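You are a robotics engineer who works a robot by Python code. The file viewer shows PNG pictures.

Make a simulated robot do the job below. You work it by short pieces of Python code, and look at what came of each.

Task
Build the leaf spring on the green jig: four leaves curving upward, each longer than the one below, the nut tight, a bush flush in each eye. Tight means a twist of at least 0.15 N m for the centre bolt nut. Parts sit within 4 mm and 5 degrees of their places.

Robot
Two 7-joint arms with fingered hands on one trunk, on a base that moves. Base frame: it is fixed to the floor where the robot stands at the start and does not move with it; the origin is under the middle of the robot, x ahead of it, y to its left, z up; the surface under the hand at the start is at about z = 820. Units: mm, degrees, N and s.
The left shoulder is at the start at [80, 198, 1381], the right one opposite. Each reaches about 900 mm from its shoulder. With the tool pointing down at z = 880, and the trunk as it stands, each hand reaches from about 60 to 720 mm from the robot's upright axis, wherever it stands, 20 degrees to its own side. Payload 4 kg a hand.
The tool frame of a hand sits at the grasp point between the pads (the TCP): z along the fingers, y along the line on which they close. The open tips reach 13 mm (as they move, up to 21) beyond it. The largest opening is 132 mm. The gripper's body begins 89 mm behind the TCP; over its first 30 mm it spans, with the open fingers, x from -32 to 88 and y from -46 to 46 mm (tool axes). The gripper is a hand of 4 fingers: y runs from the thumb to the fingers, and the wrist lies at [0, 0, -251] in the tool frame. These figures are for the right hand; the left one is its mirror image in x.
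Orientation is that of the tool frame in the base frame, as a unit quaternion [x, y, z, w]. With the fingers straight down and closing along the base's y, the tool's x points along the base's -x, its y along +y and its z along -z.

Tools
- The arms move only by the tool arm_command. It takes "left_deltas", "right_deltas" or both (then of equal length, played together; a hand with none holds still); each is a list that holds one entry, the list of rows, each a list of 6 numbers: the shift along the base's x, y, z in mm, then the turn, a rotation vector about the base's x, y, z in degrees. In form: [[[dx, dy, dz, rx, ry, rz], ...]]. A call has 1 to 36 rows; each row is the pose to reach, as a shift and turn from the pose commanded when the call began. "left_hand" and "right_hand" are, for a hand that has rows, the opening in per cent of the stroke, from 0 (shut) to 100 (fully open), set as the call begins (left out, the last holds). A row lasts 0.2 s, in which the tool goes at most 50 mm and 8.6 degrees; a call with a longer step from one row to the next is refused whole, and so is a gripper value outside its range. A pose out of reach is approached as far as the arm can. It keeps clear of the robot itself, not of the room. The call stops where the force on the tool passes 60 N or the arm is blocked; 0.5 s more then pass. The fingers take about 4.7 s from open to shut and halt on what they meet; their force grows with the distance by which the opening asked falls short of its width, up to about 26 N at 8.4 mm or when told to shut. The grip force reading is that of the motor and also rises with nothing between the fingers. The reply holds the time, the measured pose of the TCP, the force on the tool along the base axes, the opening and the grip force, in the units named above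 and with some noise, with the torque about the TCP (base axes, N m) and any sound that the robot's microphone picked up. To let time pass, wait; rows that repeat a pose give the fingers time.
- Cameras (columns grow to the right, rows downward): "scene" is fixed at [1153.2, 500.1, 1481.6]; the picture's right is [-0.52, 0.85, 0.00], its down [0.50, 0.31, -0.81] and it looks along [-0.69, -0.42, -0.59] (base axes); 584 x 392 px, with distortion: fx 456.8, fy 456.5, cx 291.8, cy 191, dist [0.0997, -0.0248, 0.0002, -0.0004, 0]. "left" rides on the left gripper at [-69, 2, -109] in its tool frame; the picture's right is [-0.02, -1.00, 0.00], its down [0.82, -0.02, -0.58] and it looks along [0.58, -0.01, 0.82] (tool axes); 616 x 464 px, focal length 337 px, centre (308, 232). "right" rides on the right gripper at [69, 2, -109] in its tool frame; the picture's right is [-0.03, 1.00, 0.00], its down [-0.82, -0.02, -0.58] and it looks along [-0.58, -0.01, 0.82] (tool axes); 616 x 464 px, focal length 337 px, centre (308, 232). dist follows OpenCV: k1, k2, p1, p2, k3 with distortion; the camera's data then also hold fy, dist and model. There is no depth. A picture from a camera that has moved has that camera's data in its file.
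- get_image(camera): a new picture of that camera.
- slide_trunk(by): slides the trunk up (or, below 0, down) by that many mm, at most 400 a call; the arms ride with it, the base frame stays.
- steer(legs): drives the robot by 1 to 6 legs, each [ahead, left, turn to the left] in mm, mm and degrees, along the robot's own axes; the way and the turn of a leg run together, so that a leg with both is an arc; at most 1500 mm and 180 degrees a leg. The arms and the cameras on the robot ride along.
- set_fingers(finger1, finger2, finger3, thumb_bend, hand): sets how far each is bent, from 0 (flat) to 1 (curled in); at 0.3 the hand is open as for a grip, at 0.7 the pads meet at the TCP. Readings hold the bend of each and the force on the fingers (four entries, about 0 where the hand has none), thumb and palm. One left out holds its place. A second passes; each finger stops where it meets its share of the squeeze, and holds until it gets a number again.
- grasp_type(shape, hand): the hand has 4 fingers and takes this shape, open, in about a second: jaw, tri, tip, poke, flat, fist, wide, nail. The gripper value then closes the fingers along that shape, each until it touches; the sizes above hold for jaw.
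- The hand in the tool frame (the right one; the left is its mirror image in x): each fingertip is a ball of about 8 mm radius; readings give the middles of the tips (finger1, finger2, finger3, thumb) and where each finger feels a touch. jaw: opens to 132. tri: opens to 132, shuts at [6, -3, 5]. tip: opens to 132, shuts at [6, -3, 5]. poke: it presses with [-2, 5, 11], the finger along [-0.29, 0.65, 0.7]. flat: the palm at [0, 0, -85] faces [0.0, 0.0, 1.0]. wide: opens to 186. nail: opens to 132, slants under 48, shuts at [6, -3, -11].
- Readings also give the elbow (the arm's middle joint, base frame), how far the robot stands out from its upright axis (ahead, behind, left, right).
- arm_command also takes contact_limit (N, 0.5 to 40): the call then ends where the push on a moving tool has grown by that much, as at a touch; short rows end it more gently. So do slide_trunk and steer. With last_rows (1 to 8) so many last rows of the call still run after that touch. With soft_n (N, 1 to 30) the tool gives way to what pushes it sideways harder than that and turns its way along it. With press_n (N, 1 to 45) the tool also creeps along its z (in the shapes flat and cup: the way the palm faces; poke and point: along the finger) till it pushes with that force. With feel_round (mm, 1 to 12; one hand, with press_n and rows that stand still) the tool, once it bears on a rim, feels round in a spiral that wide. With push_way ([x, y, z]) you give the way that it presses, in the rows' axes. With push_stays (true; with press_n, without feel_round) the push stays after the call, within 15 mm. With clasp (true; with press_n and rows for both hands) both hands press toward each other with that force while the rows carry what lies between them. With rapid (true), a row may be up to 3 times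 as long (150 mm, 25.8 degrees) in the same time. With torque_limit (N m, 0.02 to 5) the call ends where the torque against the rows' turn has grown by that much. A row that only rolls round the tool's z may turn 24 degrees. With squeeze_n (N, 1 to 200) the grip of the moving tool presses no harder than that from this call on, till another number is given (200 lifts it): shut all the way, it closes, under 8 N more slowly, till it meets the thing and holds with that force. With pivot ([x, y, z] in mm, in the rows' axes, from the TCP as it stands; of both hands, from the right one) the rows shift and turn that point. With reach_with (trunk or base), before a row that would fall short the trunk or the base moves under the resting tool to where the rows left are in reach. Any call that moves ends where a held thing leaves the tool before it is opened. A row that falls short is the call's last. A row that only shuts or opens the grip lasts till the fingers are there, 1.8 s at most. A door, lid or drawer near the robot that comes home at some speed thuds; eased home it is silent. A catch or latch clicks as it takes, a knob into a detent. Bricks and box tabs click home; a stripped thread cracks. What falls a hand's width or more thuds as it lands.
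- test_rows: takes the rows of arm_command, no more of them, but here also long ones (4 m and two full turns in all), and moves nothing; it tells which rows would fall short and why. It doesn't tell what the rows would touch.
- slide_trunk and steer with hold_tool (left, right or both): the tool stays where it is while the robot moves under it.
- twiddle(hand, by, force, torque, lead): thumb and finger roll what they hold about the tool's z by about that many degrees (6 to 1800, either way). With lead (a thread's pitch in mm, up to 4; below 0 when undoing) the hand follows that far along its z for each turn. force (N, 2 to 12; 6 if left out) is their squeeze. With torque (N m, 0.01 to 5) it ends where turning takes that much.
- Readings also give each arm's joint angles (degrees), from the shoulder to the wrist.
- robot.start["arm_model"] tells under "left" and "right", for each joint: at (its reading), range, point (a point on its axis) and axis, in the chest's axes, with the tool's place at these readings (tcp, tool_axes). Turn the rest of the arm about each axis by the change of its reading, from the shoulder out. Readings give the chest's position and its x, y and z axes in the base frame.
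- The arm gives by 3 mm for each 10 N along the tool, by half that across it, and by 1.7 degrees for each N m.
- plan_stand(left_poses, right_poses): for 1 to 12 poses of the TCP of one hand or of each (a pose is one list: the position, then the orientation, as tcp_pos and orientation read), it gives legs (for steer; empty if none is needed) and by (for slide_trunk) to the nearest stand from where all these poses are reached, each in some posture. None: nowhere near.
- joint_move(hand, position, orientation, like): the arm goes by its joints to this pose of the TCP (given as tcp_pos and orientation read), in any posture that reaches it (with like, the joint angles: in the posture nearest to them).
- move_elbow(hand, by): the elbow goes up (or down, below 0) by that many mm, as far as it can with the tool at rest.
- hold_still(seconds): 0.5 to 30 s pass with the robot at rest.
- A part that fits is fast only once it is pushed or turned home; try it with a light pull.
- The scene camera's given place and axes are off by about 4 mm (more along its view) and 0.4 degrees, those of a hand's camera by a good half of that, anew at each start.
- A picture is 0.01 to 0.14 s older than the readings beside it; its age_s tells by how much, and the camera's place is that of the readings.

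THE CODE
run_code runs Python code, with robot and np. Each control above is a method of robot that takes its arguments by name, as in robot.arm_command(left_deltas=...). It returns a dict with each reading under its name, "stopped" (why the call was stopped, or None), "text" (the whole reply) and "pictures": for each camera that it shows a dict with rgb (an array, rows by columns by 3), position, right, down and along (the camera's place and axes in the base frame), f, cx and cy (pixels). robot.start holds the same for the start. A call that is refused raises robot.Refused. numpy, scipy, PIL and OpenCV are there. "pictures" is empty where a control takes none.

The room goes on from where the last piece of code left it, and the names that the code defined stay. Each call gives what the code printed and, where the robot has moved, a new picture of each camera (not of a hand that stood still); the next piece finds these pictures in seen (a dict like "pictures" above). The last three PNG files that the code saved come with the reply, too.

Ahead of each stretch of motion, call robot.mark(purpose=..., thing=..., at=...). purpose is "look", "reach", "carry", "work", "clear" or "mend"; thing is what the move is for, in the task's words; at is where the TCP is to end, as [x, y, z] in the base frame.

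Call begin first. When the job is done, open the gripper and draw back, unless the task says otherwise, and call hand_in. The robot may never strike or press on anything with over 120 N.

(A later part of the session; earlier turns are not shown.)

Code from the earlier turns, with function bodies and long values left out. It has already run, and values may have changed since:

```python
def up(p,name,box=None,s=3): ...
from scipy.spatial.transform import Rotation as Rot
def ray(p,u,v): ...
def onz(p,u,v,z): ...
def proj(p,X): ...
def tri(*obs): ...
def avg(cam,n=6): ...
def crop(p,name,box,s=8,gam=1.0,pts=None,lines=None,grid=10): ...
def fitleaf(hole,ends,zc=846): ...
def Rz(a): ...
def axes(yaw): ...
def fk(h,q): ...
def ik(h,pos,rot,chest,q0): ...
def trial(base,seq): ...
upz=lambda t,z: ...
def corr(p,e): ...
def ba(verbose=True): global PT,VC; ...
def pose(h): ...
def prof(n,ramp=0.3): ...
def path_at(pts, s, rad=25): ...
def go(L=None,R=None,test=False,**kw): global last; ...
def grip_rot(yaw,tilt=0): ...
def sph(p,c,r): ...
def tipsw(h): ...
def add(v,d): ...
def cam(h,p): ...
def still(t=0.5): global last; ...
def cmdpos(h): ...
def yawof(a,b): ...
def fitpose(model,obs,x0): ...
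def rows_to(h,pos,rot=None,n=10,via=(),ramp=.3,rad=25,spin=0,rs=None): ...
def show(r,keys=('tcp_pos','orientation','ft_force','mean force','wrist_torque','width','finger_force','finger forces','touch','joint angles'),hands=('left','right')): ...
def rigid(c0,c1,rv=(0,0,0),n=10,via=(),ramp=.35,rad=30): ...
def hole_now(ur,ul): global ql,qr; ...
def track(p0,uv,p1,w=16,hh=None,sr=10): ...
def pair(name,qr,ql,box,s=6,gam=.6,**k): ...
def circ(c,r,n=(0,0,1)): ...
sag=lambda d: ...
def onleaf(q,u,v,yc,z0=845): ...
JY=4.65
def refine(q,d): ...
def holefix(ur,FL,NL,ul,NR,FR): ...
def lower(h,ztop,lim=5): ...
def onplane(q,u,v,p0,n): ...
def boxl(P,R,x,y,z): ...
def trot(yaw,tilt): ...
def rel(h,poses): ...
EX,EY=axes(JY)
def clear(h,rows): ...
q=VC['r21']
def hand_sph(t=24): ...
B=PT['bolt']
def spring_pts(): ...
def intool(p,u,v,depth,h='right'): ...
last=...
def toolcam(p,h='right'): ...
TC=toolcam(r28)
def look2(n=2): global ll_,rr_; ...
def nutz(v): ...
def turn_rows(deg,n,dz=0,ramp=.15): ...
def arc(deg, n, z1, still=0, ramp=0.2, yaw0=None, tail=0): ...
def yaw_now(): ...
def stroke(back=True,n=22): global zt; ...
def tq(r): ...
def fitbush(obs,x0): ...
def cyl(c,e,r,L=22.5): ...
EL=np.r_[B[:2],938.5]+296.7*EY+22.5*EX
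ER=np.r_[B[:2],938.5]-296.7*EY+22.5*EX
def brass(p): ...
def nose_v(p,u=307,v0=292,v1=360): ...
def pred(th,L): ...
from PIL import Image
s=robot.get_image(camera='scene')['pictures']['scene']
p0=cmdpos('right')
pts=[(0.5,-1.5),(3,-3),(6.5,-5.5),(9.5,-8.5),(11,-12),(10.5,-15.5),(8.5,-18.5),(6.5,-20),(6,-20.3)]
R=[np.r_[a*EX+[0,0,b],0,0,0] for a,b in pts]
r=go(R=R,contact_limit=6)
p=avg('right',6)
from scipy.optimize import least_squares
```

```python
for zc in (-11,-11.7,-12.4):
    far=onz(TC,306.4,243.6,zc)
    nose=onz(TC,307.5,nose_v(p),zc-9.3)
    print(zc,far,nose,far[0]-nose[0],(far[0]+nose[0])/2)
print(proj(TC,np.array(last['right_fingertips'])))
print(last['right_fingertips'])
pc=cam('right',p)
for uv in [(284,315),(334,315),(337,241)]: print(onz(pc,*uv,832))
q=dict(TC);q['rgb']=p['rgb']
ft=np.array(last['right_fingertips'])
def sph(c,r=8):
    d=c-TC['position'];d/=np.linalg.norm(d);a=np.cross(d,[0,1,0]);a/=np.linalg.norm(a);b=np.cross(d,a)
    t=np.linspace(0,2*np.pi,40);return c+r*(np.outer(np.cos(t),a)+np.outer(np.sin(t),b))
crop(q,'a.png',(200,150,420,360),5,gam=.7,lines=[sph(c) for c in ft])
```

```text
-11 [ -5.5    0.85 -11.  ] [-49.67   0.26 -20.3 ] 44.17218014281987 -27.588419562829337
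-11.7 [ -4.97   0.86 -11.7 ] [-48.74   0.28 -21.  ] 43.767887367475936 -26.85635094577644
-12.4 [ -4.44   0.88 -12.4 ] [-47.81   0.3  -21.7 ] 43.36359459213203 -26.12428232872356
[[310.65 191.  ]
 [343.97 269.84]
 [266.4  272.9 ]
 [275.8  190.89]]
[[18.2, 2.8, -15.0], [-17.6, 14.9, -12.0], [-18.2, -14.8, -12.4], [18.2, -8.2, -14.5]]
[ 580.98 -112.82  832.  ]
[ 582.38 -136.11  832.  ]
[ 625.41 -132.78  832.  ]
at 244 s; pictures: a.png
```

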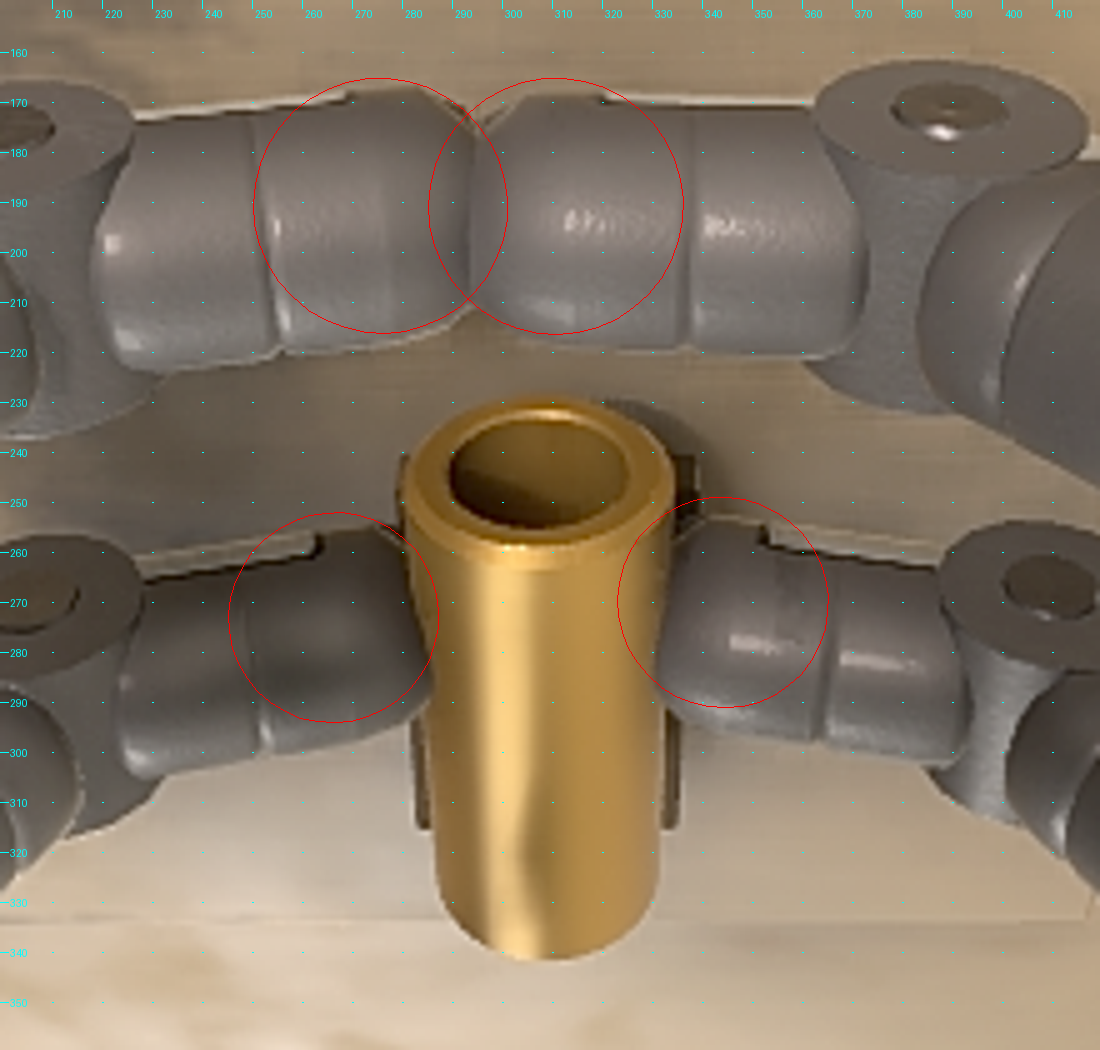

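```python
p0=cmdpos('right');print(p0)
tg=p0-8.5*EX+[0,0,0.2]
robot.mark(purpose='mend',thing='bush',at=tg.round(1).tolist())
r=go(R=[[0]*6],right_hand=21.5);show(r,hands=['right'])
r=go(R=rows_to('right',tg,n=3));show(r,hands=['right'])
p=avg('right',5);q=dict(TC);q['rgb']=p['rgb'];ft=np.array(last['right_fingertips']);print(ft,nose_v(p,v0=280))
crop(q,'a.png',(200,150,420,360),5,gam=.7,lines=[sph(c) for c in ft])
```

```text
[ 633.38 -120.01  829.18]
t 244.7 stopped: None
  right {'tcp_pos': [633.7, -120.7, 829.6], 'orientation': [0.999, 0.041, -0.001, 0.002], 'ft_force': [-0.6, 0.5, -0.2], 'mean force': [0.07, -0.04, 0.35], 'wrist_torque': [0.01, -0.03, 0.02], 'width': 26.8, 'finger_force': 0.0, 'finger forces': [0.1, 0.1, 0.0, 0.1, 0.1, 0.0], 'joint angles': [16.0, -16.7, 48.7, 62.7, 140.9, 116.4, -149.7]}
t 245.5 stopped: None
  right {'tcp_pos': [624.4, -120.9, 828.7], 'orientation': [0.999, 0.041, -0.001, 0.002], 'ft_force': [0.8, 0.2, -0.2], 'wrist_torque': [-0.01, -0.02, 0.01], 'width': 27.1, 'finger_force': 0.0, 'finger forces': [0.1, 0.0, 0.1, 0.0, 0.0, 0.1], 'joint angles': [16.5, -18.5, 49.2, 64.1, 141.0, 116.3, -150.1]}
[[ 17.9  21.7 -11.7]
 [-18.1  21.9 -11.3]
 [-18.  -21.5 -11.5]
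 [ 18.  -22.  -10.7]] 330.194384212229
at 246 s; pictures: scene, right, a.png
```

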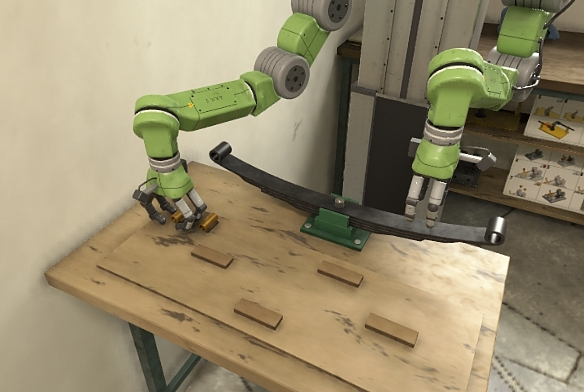

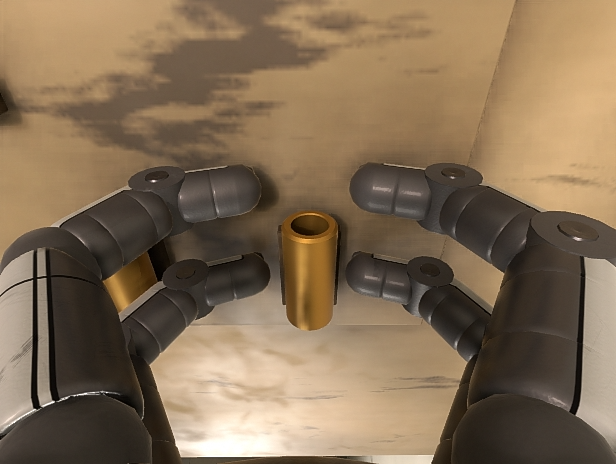

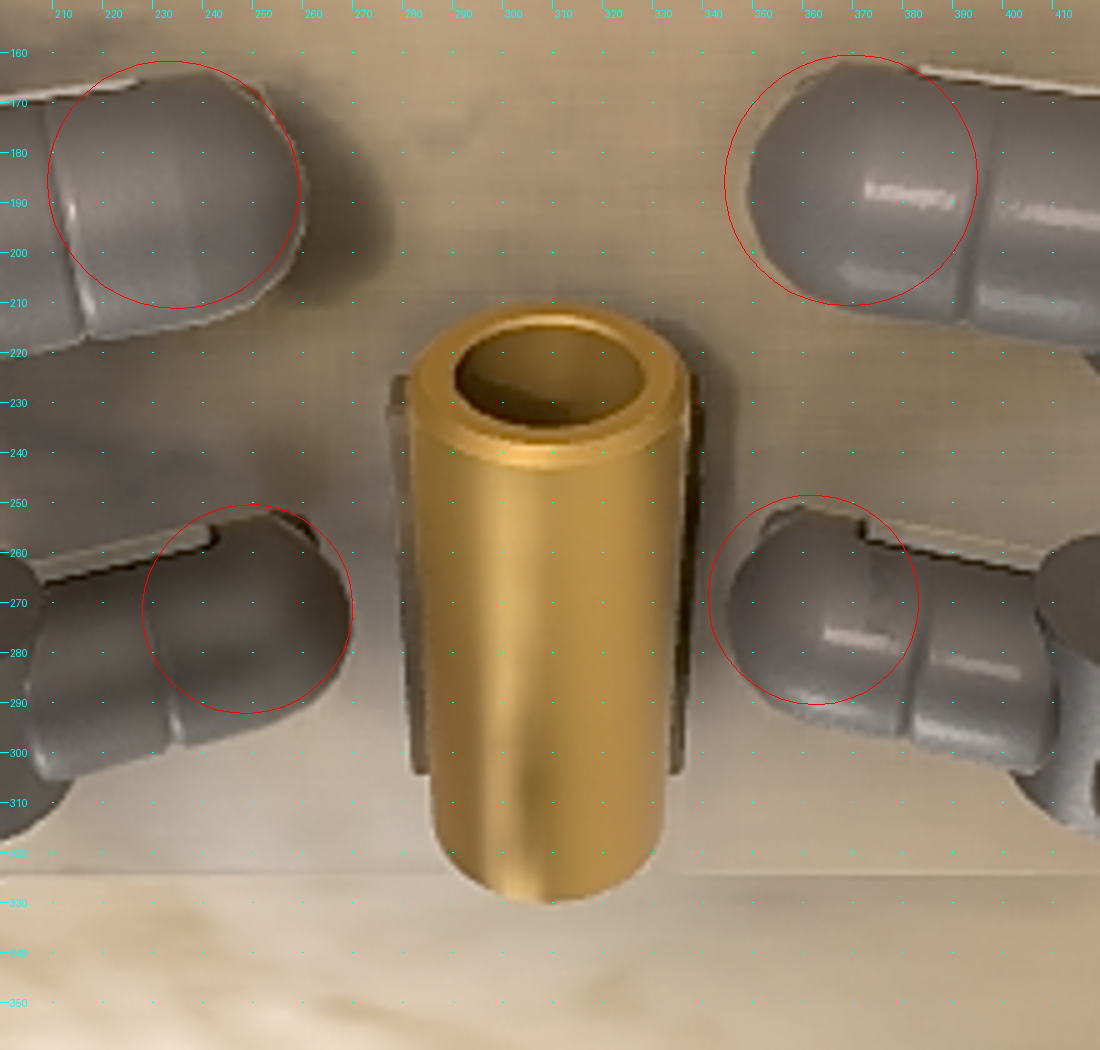

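```python
for zc in (-10,-11,-11.7,-12.4):
    far=onz(TC,309.3,224.3,zc)
    nose=onz(TC,309,330.1,zc-9.3)
    f2=onz(TC,365,271.8,zc);f3=onz(TC,249,273.6,zc)
    print(zc,far,nose,far[0]-nose[0],(far[0]+nose[0]-0.5)/2,f2,f3)
```

```text
-10 [  2.27   2.06 -10.  ] [-43.6    1.01 -19.3 ] 45.86976294393527 -20.917653126016567 [-20.56  23.41 -10.  ] [-20.59 -22.13 -10.  ]
-11 [  2.94   2.07 -11.  ] [-42.35   1.03 -20.3 ] 45.28864659972925 -19.95621612255833 [-19.66  23.2  -11.  ] [-19.69 -21.87 -11.  ]
-11.7 [  3.41   2.08 -11.7 ] [-41.47   1.05 -21.  ] 44.881865158785004 -19.28321022013757 [-19.03  23.06 -11.7 ] [-19.06 -21.69 -11.7 ]
-12.4 [  3.88   2.09 -12.4 ] [-40.6    1.07 -21.7 ] 44.475083717840775 -18.6102043177168 [-18.4   22.92 -12.4 ] [-18.43 -21.51 -12.4 ]
at 246 s; pictures: none, as the robot has not moved
```

```python
r=go(R=[[0]*6]*2,right_hand=2,squeeze_n=14);show(r,hands=['right'])
p=avg('right',2);print('nose',nose_v(p,v0=280))
p0=cmdpos('right');print(p0)
PRE=ER+68*EX-[0,0,11.7]
robot.mark(purpose='carry',thing='bush',at=(ER+28*EX-[0,0,11.7]).round(1).tolist())
r=go(R=rows_to('right',p0+[-1,0,16],n=4));show(r,hands=['right'])
for i in range(6):
    p=avg('right',1);print('nose',round(nose_v(p,v0=280),2))
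q=dict(TC);q['rgb']=p['rgb']
crop(q,'a.png',(200,150,420,360),5,gam=.7)
```

```text
t 251.2 stopped: None
  right {'tcp_pos': [624.0, -120.7, 828.8], 'orientation': [0.999, 0.04, -0.001, 0.002], 'ft_force': [-0.4, -0.3, 0.7], 'mean force': [0.11, 0.54, -0.05], 'wrist_torque': [0.04, 0.04, -0.07], 'width': 9.5, 'finger_force': 3.5, 'finger forces': [0.0, 11.3, 11.8, 0.1, 0.1, 0.0], 'touch': [None, [-14.1, 13.1, -3.9], [-20.7, -10.8, -3.2], None], 'joint angles': [16.5, -18.7, 49.3, 64.1, 140.9, 116.4, -150.0]}
nose 329.3773362920413
[ 625.03 -120.96  828.9 ]
t 253.5 stopped: None
  right {'tcp_pos': [623.6, -122.0, 844.5], 'orientation': [0.999, 0.041, -0.001, 0.002], 'ft_force': [1.3, 0.0, -0.4], 'wrist_torque': [-0.02, -0.02, -0.02], 'width': 9.2, 'finger_force': 8.3, 'finger forces': [0.0, 10.1, 10.1, 0.0, 0.0, 0.0], 'touch': [None, [-18.2, 10.8, -12.1], [-18.3, -8.1, -12.4], None], 'joint angles': [16.6, -20.0, 51.8, 65.1, 139.2, 119.6, -152.0]}
nose 329.01
nose 329.13
nose 329.06
nose 327.69
nose 326.72
nose 326.65
at 254 s; pictures: scene, right, a.png
```

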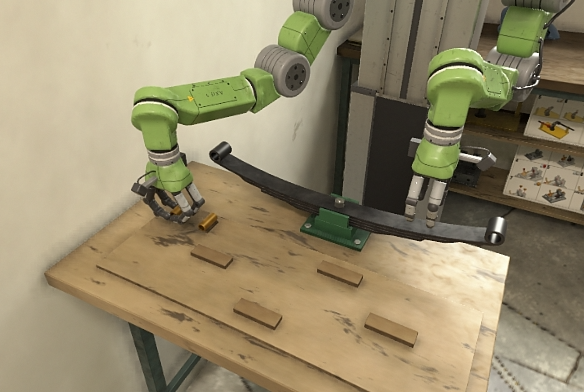

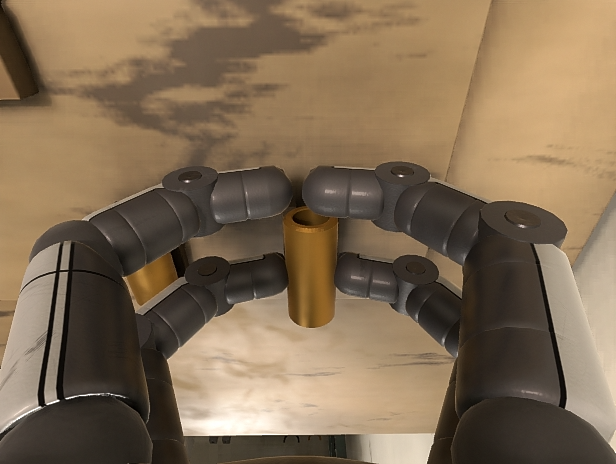

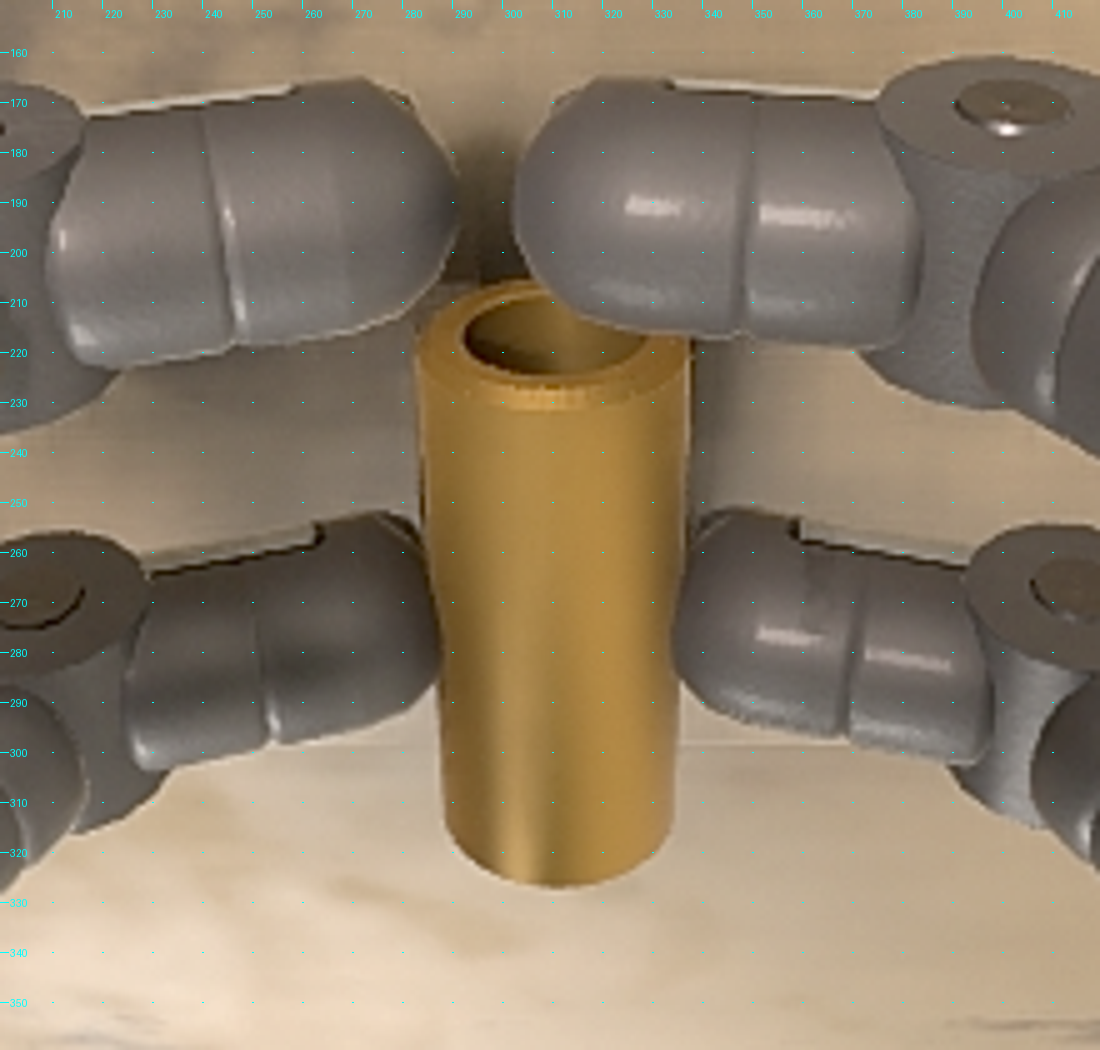

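```python
ims=[]
for i in range(8):
    rr=robot.get_image(camera='right');p=rr['pictures']['right'];ims.append(p['rgb'][150:350,240:380]);print(rr.get('time'),'nose',round(nose_v(p,v0=280),2),rr.get('right_fingertips'),rr.get('right_finger forces'))
im=np.vstack([np.hstack(ims[:4]),np.hstack(ims[4:])]);Image.fromarray(im).resize((im.shape[1]*5//2,im.shape[0]*5//2),Image.BICUBIC).save('a.png')
```

```text
None nose 329.44 None None
None nose 329.46 None None
None nose 329.45 None None
None nose 329.44 None None
None nose 329.44 None None
None nose 329.44 None None
None nose 329.44 None None
None nose 329.43 None None
at 255 s; pictures: a.png
```

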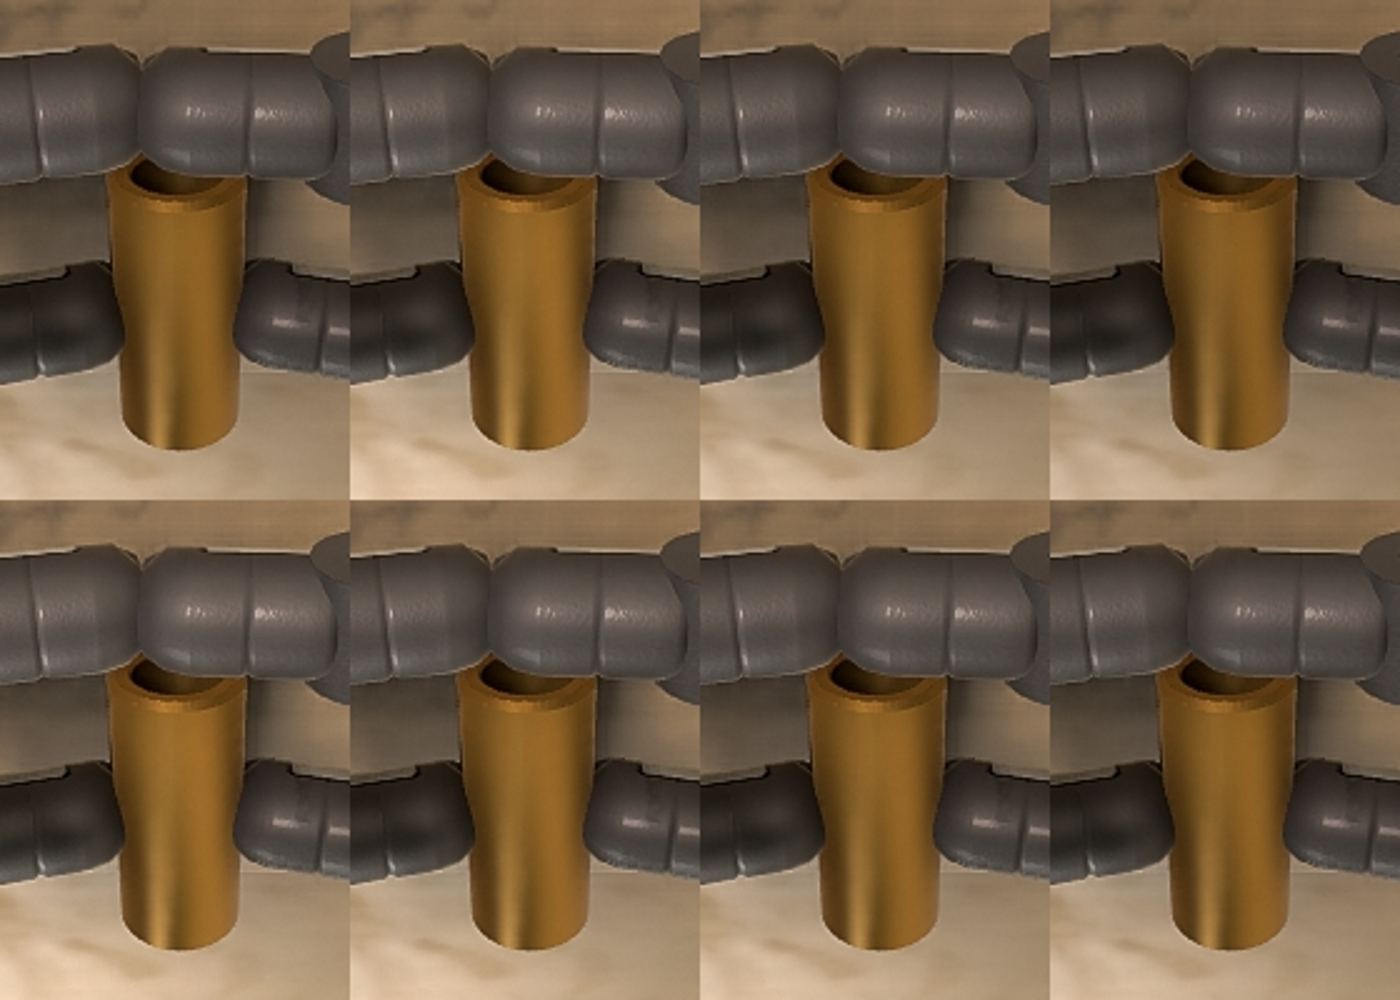

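```python
from scipy.ndimage import map_coordinates,gaussian_filter
def frame(x):
    # x: centre(3), yaw, pitch ; axis a
    a=Rot.from_euler('yz',[x[4],x[3]],degrees=True).apply([1,0,0]);return np.array(x[:3]),a
def arc(q,c,a,s,r,t0,t1,n=15):
    # angle 0 = side that faces the camera
    d=q['position']-c;e1=d-a*(d@a);e1/=np.linalg.norm(e1);e2=np.cross(a,e1)
    t=np.radians(np.linspace(t0,t1,n));return c+s*a+r*(np.outer(np.cos(t),e1)+np.outer(np.sin(t),e2))
def sil(q,c,a,r,s0,s1,sg,n=12):
    d=q['position']-c;e1=d-a*(d@a);D=np.linalg.norm(e1);e1/=D;e2=np.cross(a,e1);t=np.arccos(r/D)*sg
    return c+np.outer(np.linspace(s0,s1,n),a)+r*(np.cos(t)*e1+np.sin(t)*e2)
def edgefit(q,model,x0,srs=(4,2.5,1.5),free=None,thr=0.01):
    img=np.sqrt(q['rgb'].astype(float)/255);x=np.array(x0,float);free=list(range(len(x))) if free is None else free
    for sr in srs:
        U=[];N=[]
        for C in model(q,x):
            u=proj(q,C);t=np.gradient(u,axis=0);t/=np.linalg.norm(t,axis=1)[:,None];U.append(u);N.append(np.c_[-t[:,1],t[:,0]])
        U=np.vstack(U);N=np.vstack(N);ss=np.arange(-sr-1,sr+1.01,.1)
        P_=U[:,None]+ss[None,:,None]*N[:,None]
        V=np.stack([map_coordinates(img[...,k],[P_[...,1],P_[...,0]],order=3) for k in range(3)],-1)
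        G=np.linalg.norm(V[:,20:]-V[:,:-20],axis=-1)*0+np.linalg.norm(V[:,16:-4]-V[:,4:-16],axis=-1);i=G.argmax(1);ok=(G.max(1)>thr)&(i>0)&(i<G.shape[1]-1)
        M=U+ss[10:-10][i][:,None]*N
        def f(y):
            xx=x.copy();xx[free]=y;return (((proj(q,np.vstack(model(q,xx)))-M)*N).sum(1))[ok]
        r_=least_squares(f,x[free],loss='cauchy',f_scale=.4);x[free]=r_.x
    return x,round(float(np.median(np.abs(r_.fun))),2),int(ok.sum()),len(ok)
RB,RI,CH=9.9,6.9,1.0
def bushm(q,x):
    c,a=frame(x)
    o=[arc(q,c,a,-22.5+CH,RB,-80,80,24),arc(q,c,a,22.5,x[5],-100,100,24)]
    for sg in(1,-1): o+=[sil(q,c,a,RB,-21,-13,sg),sil(q,c,a,RB,10,20,sg)]
    return o
p=avg('right',6);q=dict(TC);q['rgb']=p['rgb']
res=edgefit(q,bushm,[-18,1.5,-11,0,-6,6.9]);print(res);XB=res[0];c,a=frame(XB);print('nose',c-22.5*a,'tail',c+22.5*a)
crop(q,'a.png',(240,190,380,345),7,gam=.7,lines=bushm(q,XB));crop(q,'b.png',(240,190,380,345),7,gam=.7)
```

```text
(array([-19.6 ,   2.33,  -9.87,   0.46,  -6.41,   6.58]), 0.11, 93, 96)
nose [-41.96   2.15 -12.38] tail [ 2.76  2.51 -7.36]
at 255 s; pictures: a.png, b.png
```

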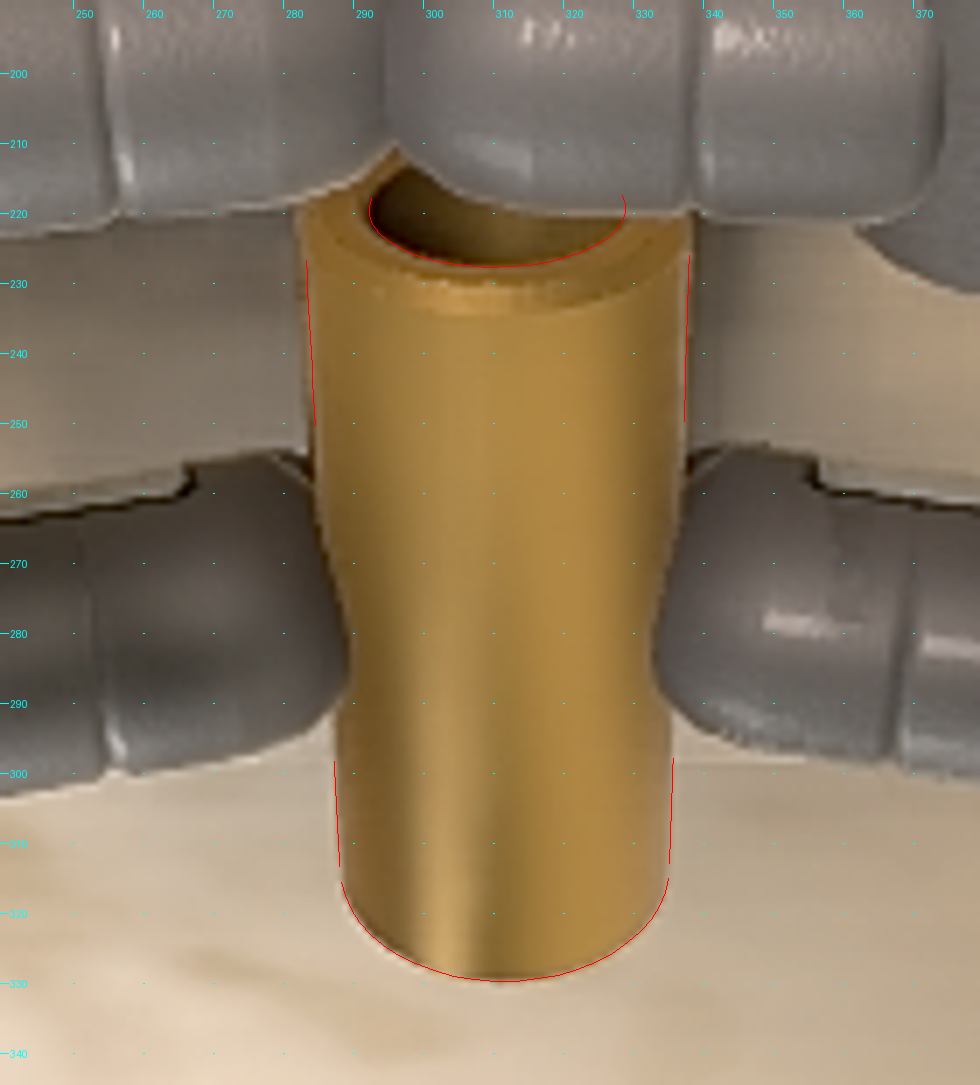

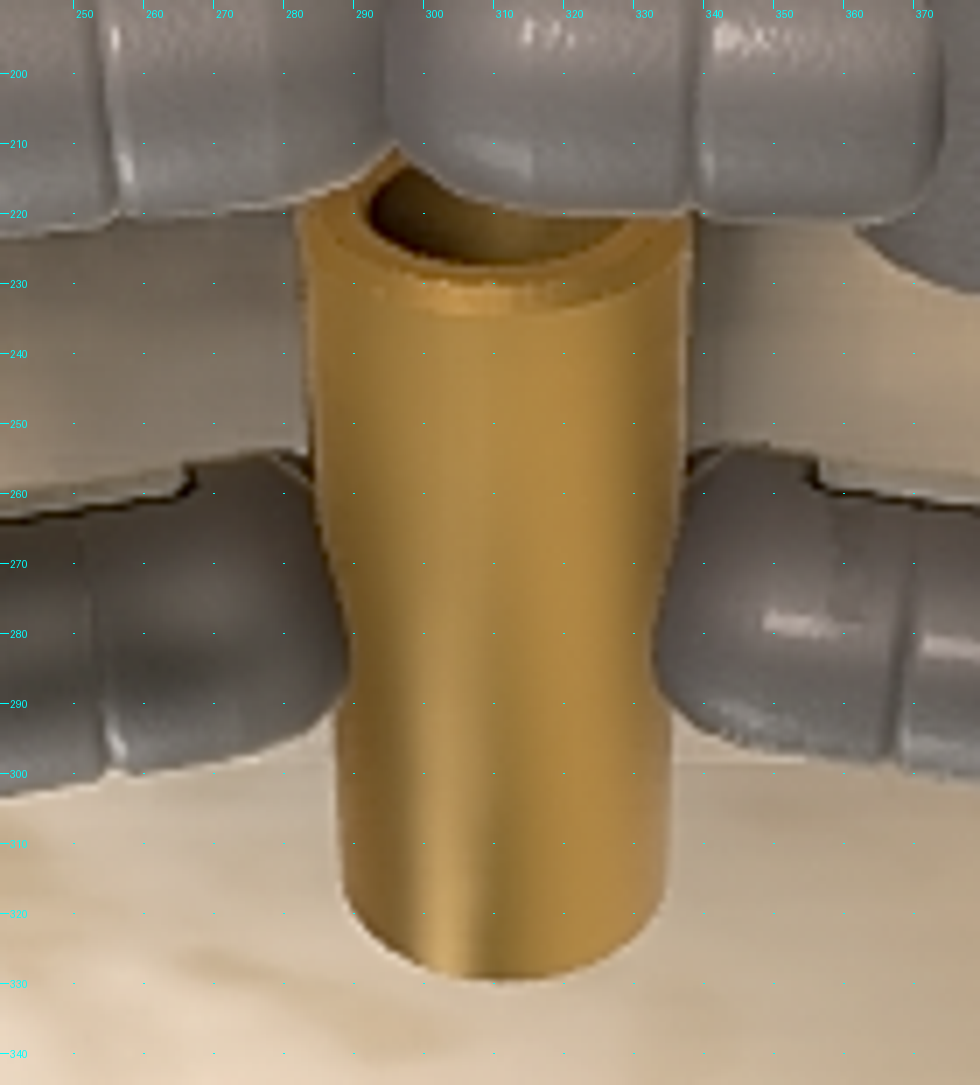

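```python
RT=trot(5.0,-6);c,a=frame(XB);NS=c-22.5*a
print(RT.apply(a),EX)
tg=ER+25*EX-RT.apply(NS);p0=cmdpos('right');print(p0,tg)
R=rows_to('right',tg,RT,n=9,via=[p0+[-12,3,62]],rad=40)
print(go(R=R,test=True)[:300]);print(clear('right',R))
r=go(R=R);show(r,hands=['right'])
p=avg('right',6);PE1=p;q=dict(TC);q['rgb']=p['rgb']
res=edgefit(q,bushm,XB);print(res);XB=res[0];c,a=frame(XB);print('nose',c-22.5*a,'tail',c+22.5*a)
pc=cam('right',p)
crop(pc,'a.png',(230,280,390,420),7,gam=.5,lines=[circ(ER,10,EX),circ(ER,16,EX),circ(ER-45*EX,16,EX)]);crop(pc,'b.png',(230,280,390,420),7,gam=.5)
```

```text
[ 1.    0.08 -0.01] [1.   0.08 0.  ]
[ 624.12 -121.27  844.38] [ 564.77 -100.27  930.57]
every row is in reach
right fingertips at the last pose, as now bent (base frame): [[581.0, -102.0, 947.0], [547.0, -118.0, 941.0], [544.0, -89.0, 941.0], [580.0, -89.0, 946.0]]
[72. 70. 69. 68. 67. 63. 52. 45. 42.]
t 257.1 stopped: None
  right {'tcp_pos': [562.8, -99.4, 930.4], 'orientation': [0.998, 0.044, 0.052, -0.003], 'ft_force': [-0.3, 0.2, -1.4], 'wrist_torque': [0.03, 0.02, -0.03], 'width': 10.4, 'finger_force': 10.6, 'finger forces': [0.0, 2.4, 2.2, 0.0, 0.0, 0.0], 'touch': [None, [-17.8, 11.5, -11.3], [-18.7, -8.5, -9.3], None], 'joint angles': [18.1, -42.2, 63.8, 89.3, 133.2, 133.5, -161.7]}
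(array([-22.57,   2.1 ,  -6.92,   0.69,  -8.91,   7.42]), 0.09, 89, 96)
nose [-44.8    1.83 -10.41] tail [-0.35  2.37 -3.44]
at 258 s; pictures: scene, right, a.png, b.png
```

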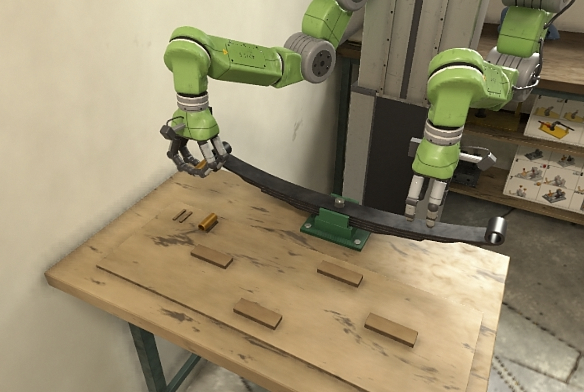

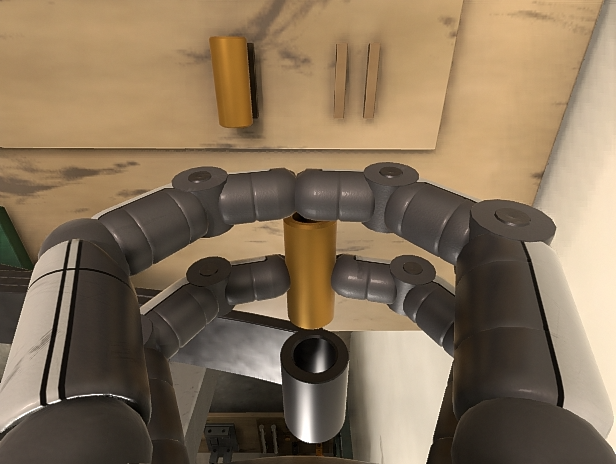

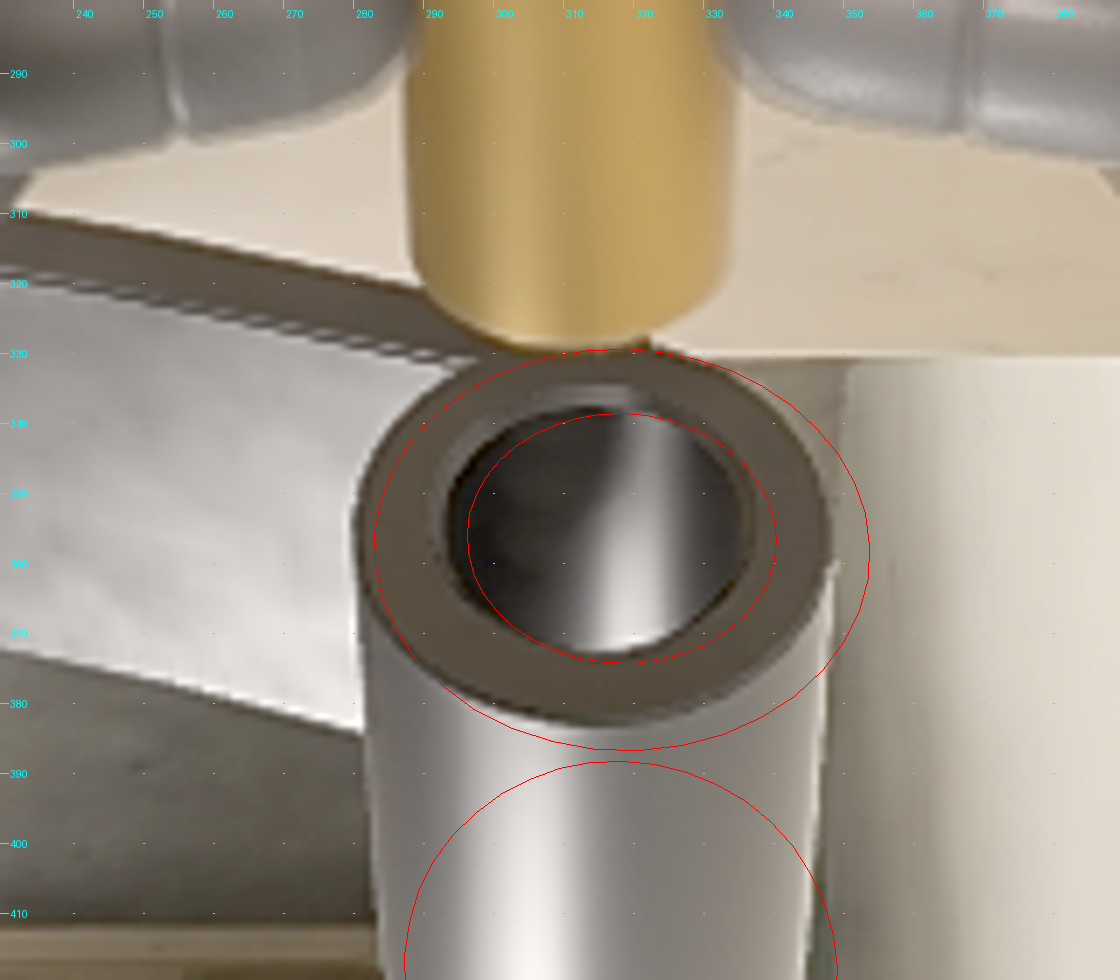

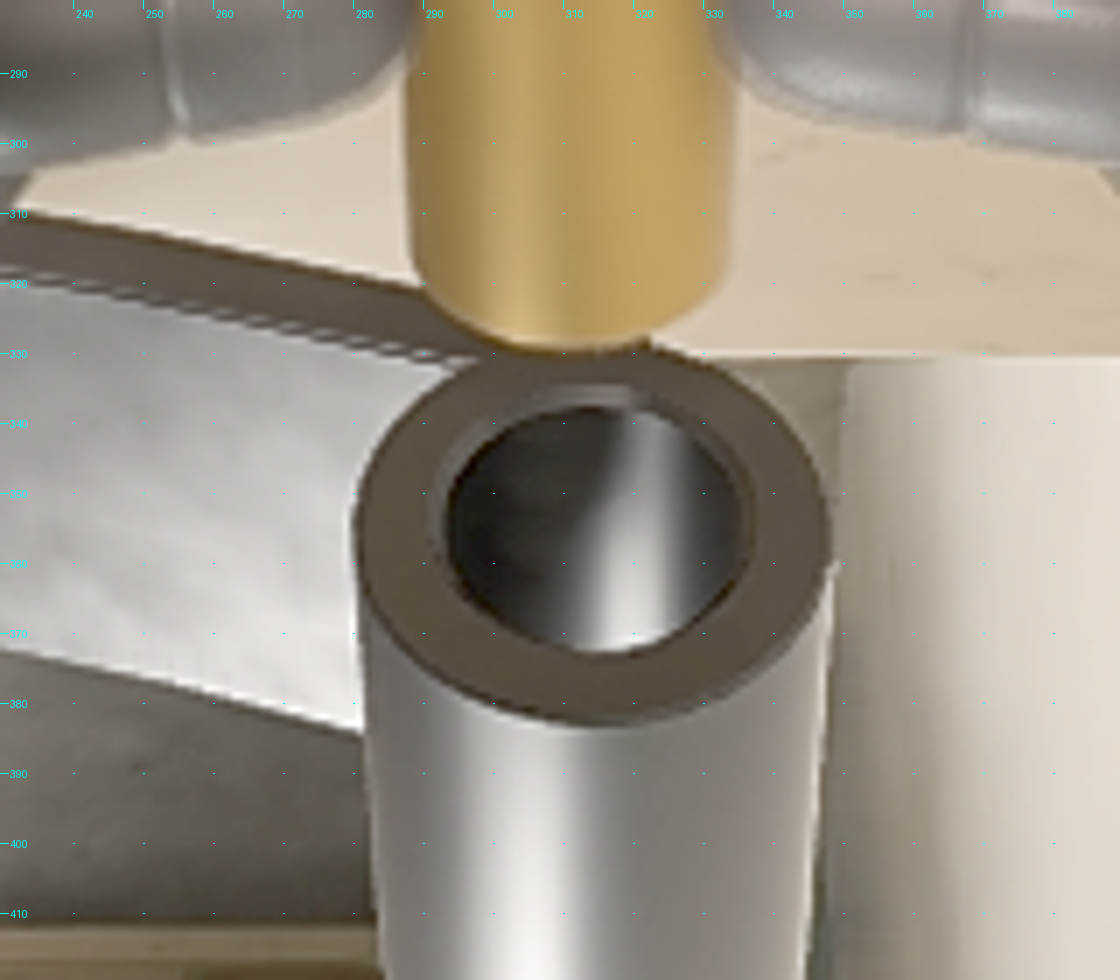

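```python
p=avg('right',8);PE1=p;q=dict(TC);q['rgb']=p['rgb']
def bushm(q,x):
    c,a=frame(x)
    o=[arc(q,c,a,-22.5+CH,RB,-80,80,24),arc(q,c,a,22.5,x[5],-60,60,16)]
    for sg in(1,-1): o+=[sil(q,c,a,RB,-21,-13,sg),sil(q,c,a,RB,8,17,sg)]
    return o
res=edgefit(q,bushm,[-20,2.2,-9,.5,-9,6.6],free=[0,1,2,3,4]);print(res);XB=res[0];c,a=frame(XB);print('nose',c-22.5*a,'tail',c+22.5*a)
def eyem(q,x):
    c,a=frame(x);Ro,Ri=x[5],x[6]
    o=[arc(q,c,a,0,Ro,-115,115,30),arc(q,c,a,-1,Ri,100,260,24),arc(q,c,a,0,Ri+1,-40,40,12),arc(q,c,a,-45,Ro,-70,70,20)]
    for sg in(1,-1): o+=[sil(q,c,a,Ro,-42,-3,sg)]
    return o
Rr=pose('right')[1];pp=cmdpos('right');e0=Rr.inv().apply(ER+[-2,2,-1.5]-pp)
for fr,Ro in (([0,1,2,3,4,5,6],15.5),([0,1,2,3,5,6],15.5),([0,1,2,3,6],16),([0,1,2,3,6],15.5)):
    res=edgefit(q,eyem,[*e0,0,-6,Ro,10],free=fr,srs=(5,3,2,1.5));print(res,pp+Rr.apply(res[0][:3]))
XE=res[0]
crop(q,'a.png',(240,200,390,455),4.5,gam=.6,lines=bushm(q,XB)+eyem(q,XE));crop(q,'b.png',(240,200,390,455),4.5,gam=.6)
print(last['right_fingertips'])
```

```text
(array([-22.84,   2.06,  -4.95,   0.66, -12.33,   6.6 ]), 0.2, 86, 88)
nose [-44.82   1.8   -9.75] tail [-0.86  2.31 -0.14]
(array([-66.52,   2.97, -13.73,   0.84,  -5.4 ,  16.07,   9.85]), 0.12, 107, 110) [ 497.14 -107.99  938.38]
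(array([-69.01,   2.96, -12.04,   0.85,  -6.  ,  16.35,  10.09]), 0.18, 108, 110) [ 494.84 -108.18  936.44]
(array([-67.25,   2.97, -13.25,   0.85,  -6.  ,  16.  ,   9.96]), 0.21, 110, 110) [ 496.46 -108.05  937.82]
(array([-64.71,   2.94, -14.97,   0.82,  -6.  ,  15.5 ,   9.76]), 0.44, 110, 110) [ 498.8  -107.82  939.8 ]
[[18.3, 7.9, -13.2], [-17.7, 17.8, -10.4], [-18.6, -13.7, -11.2], [18.8, -11.7, -11.8]]
at 259 s; pictures: scene, a.png, b.png
```

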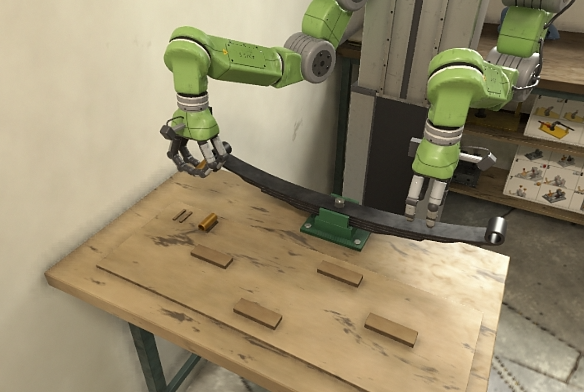

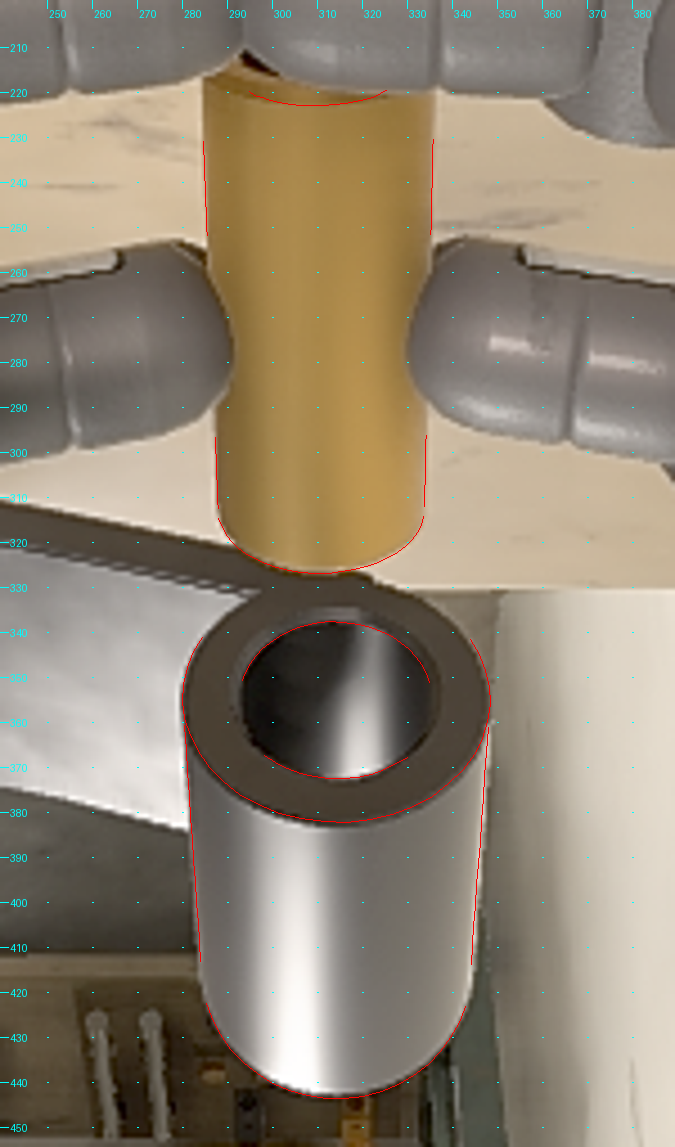

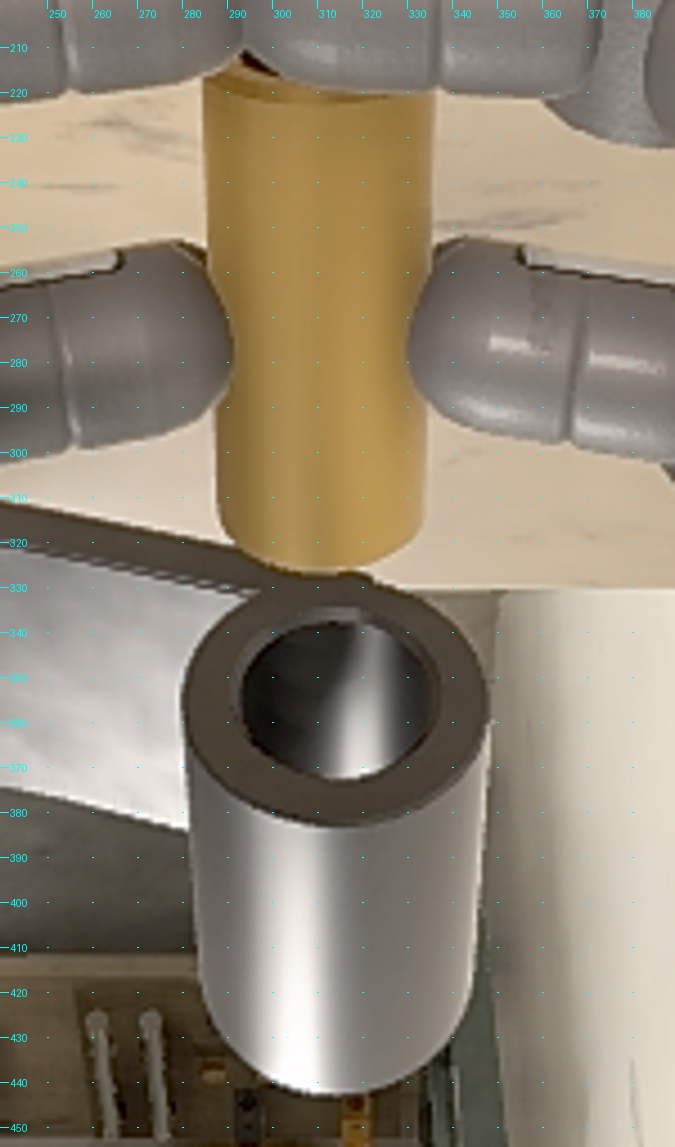

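```python
def bushm2(q,x):
    c,a=frame(x)
    o=[arc(q,c,a,-22.5+CH,RB,-80,80,24),arc(q,c,a,22.5-CH,RB,-60,10,16),arc(q,c,a,22.5-CH,RB,-10,60,16)]
    for sg in(1,-1): o+=[sil(q,c,a,RB,-21,-13,sg),sil(q,c,a,RB,8,19,sg)]
    return o
res=edgefit(q,bushm2,[-21.5,2.1,-6.5,.6,-10,6.6],free=[0,1,2,3,4],srs=(3,2,1.2));print(res);XB=res[0];c,a=frame(XB);print('nose',c-22.5*a,'tail',c+22.5*a)
XE=np.array([-66.7,2.97,-13.6,0.85,-5.6,16.05,9.9])
crop(q,'a.png',(260,200,360,340),8,gam=.7,lines=bushm2(q,XB))
s=seen['scene'];sc=cam('scene',s);Rr=pose('right')[1];W=lambda X:pp+Rr.apply(X)
crop(sc,'b.png',(160,120,250,190),12,gam=.7,lines=[circ(W(c+22.5*a),9.9,Rr.apply(a)),circ(W(c-22.5*a),9.9,Rr.apply(a))])
```

```text
(array([-23.09,   2.06,  -4.96,   0.65, -11.14,   6.6 ]), 0.19, 82, 104)
nose [-45.16   1.81  -9.31] tail [-1.01  2.31 -0.61]
at 259 s; pictures: a.png, b.png
```

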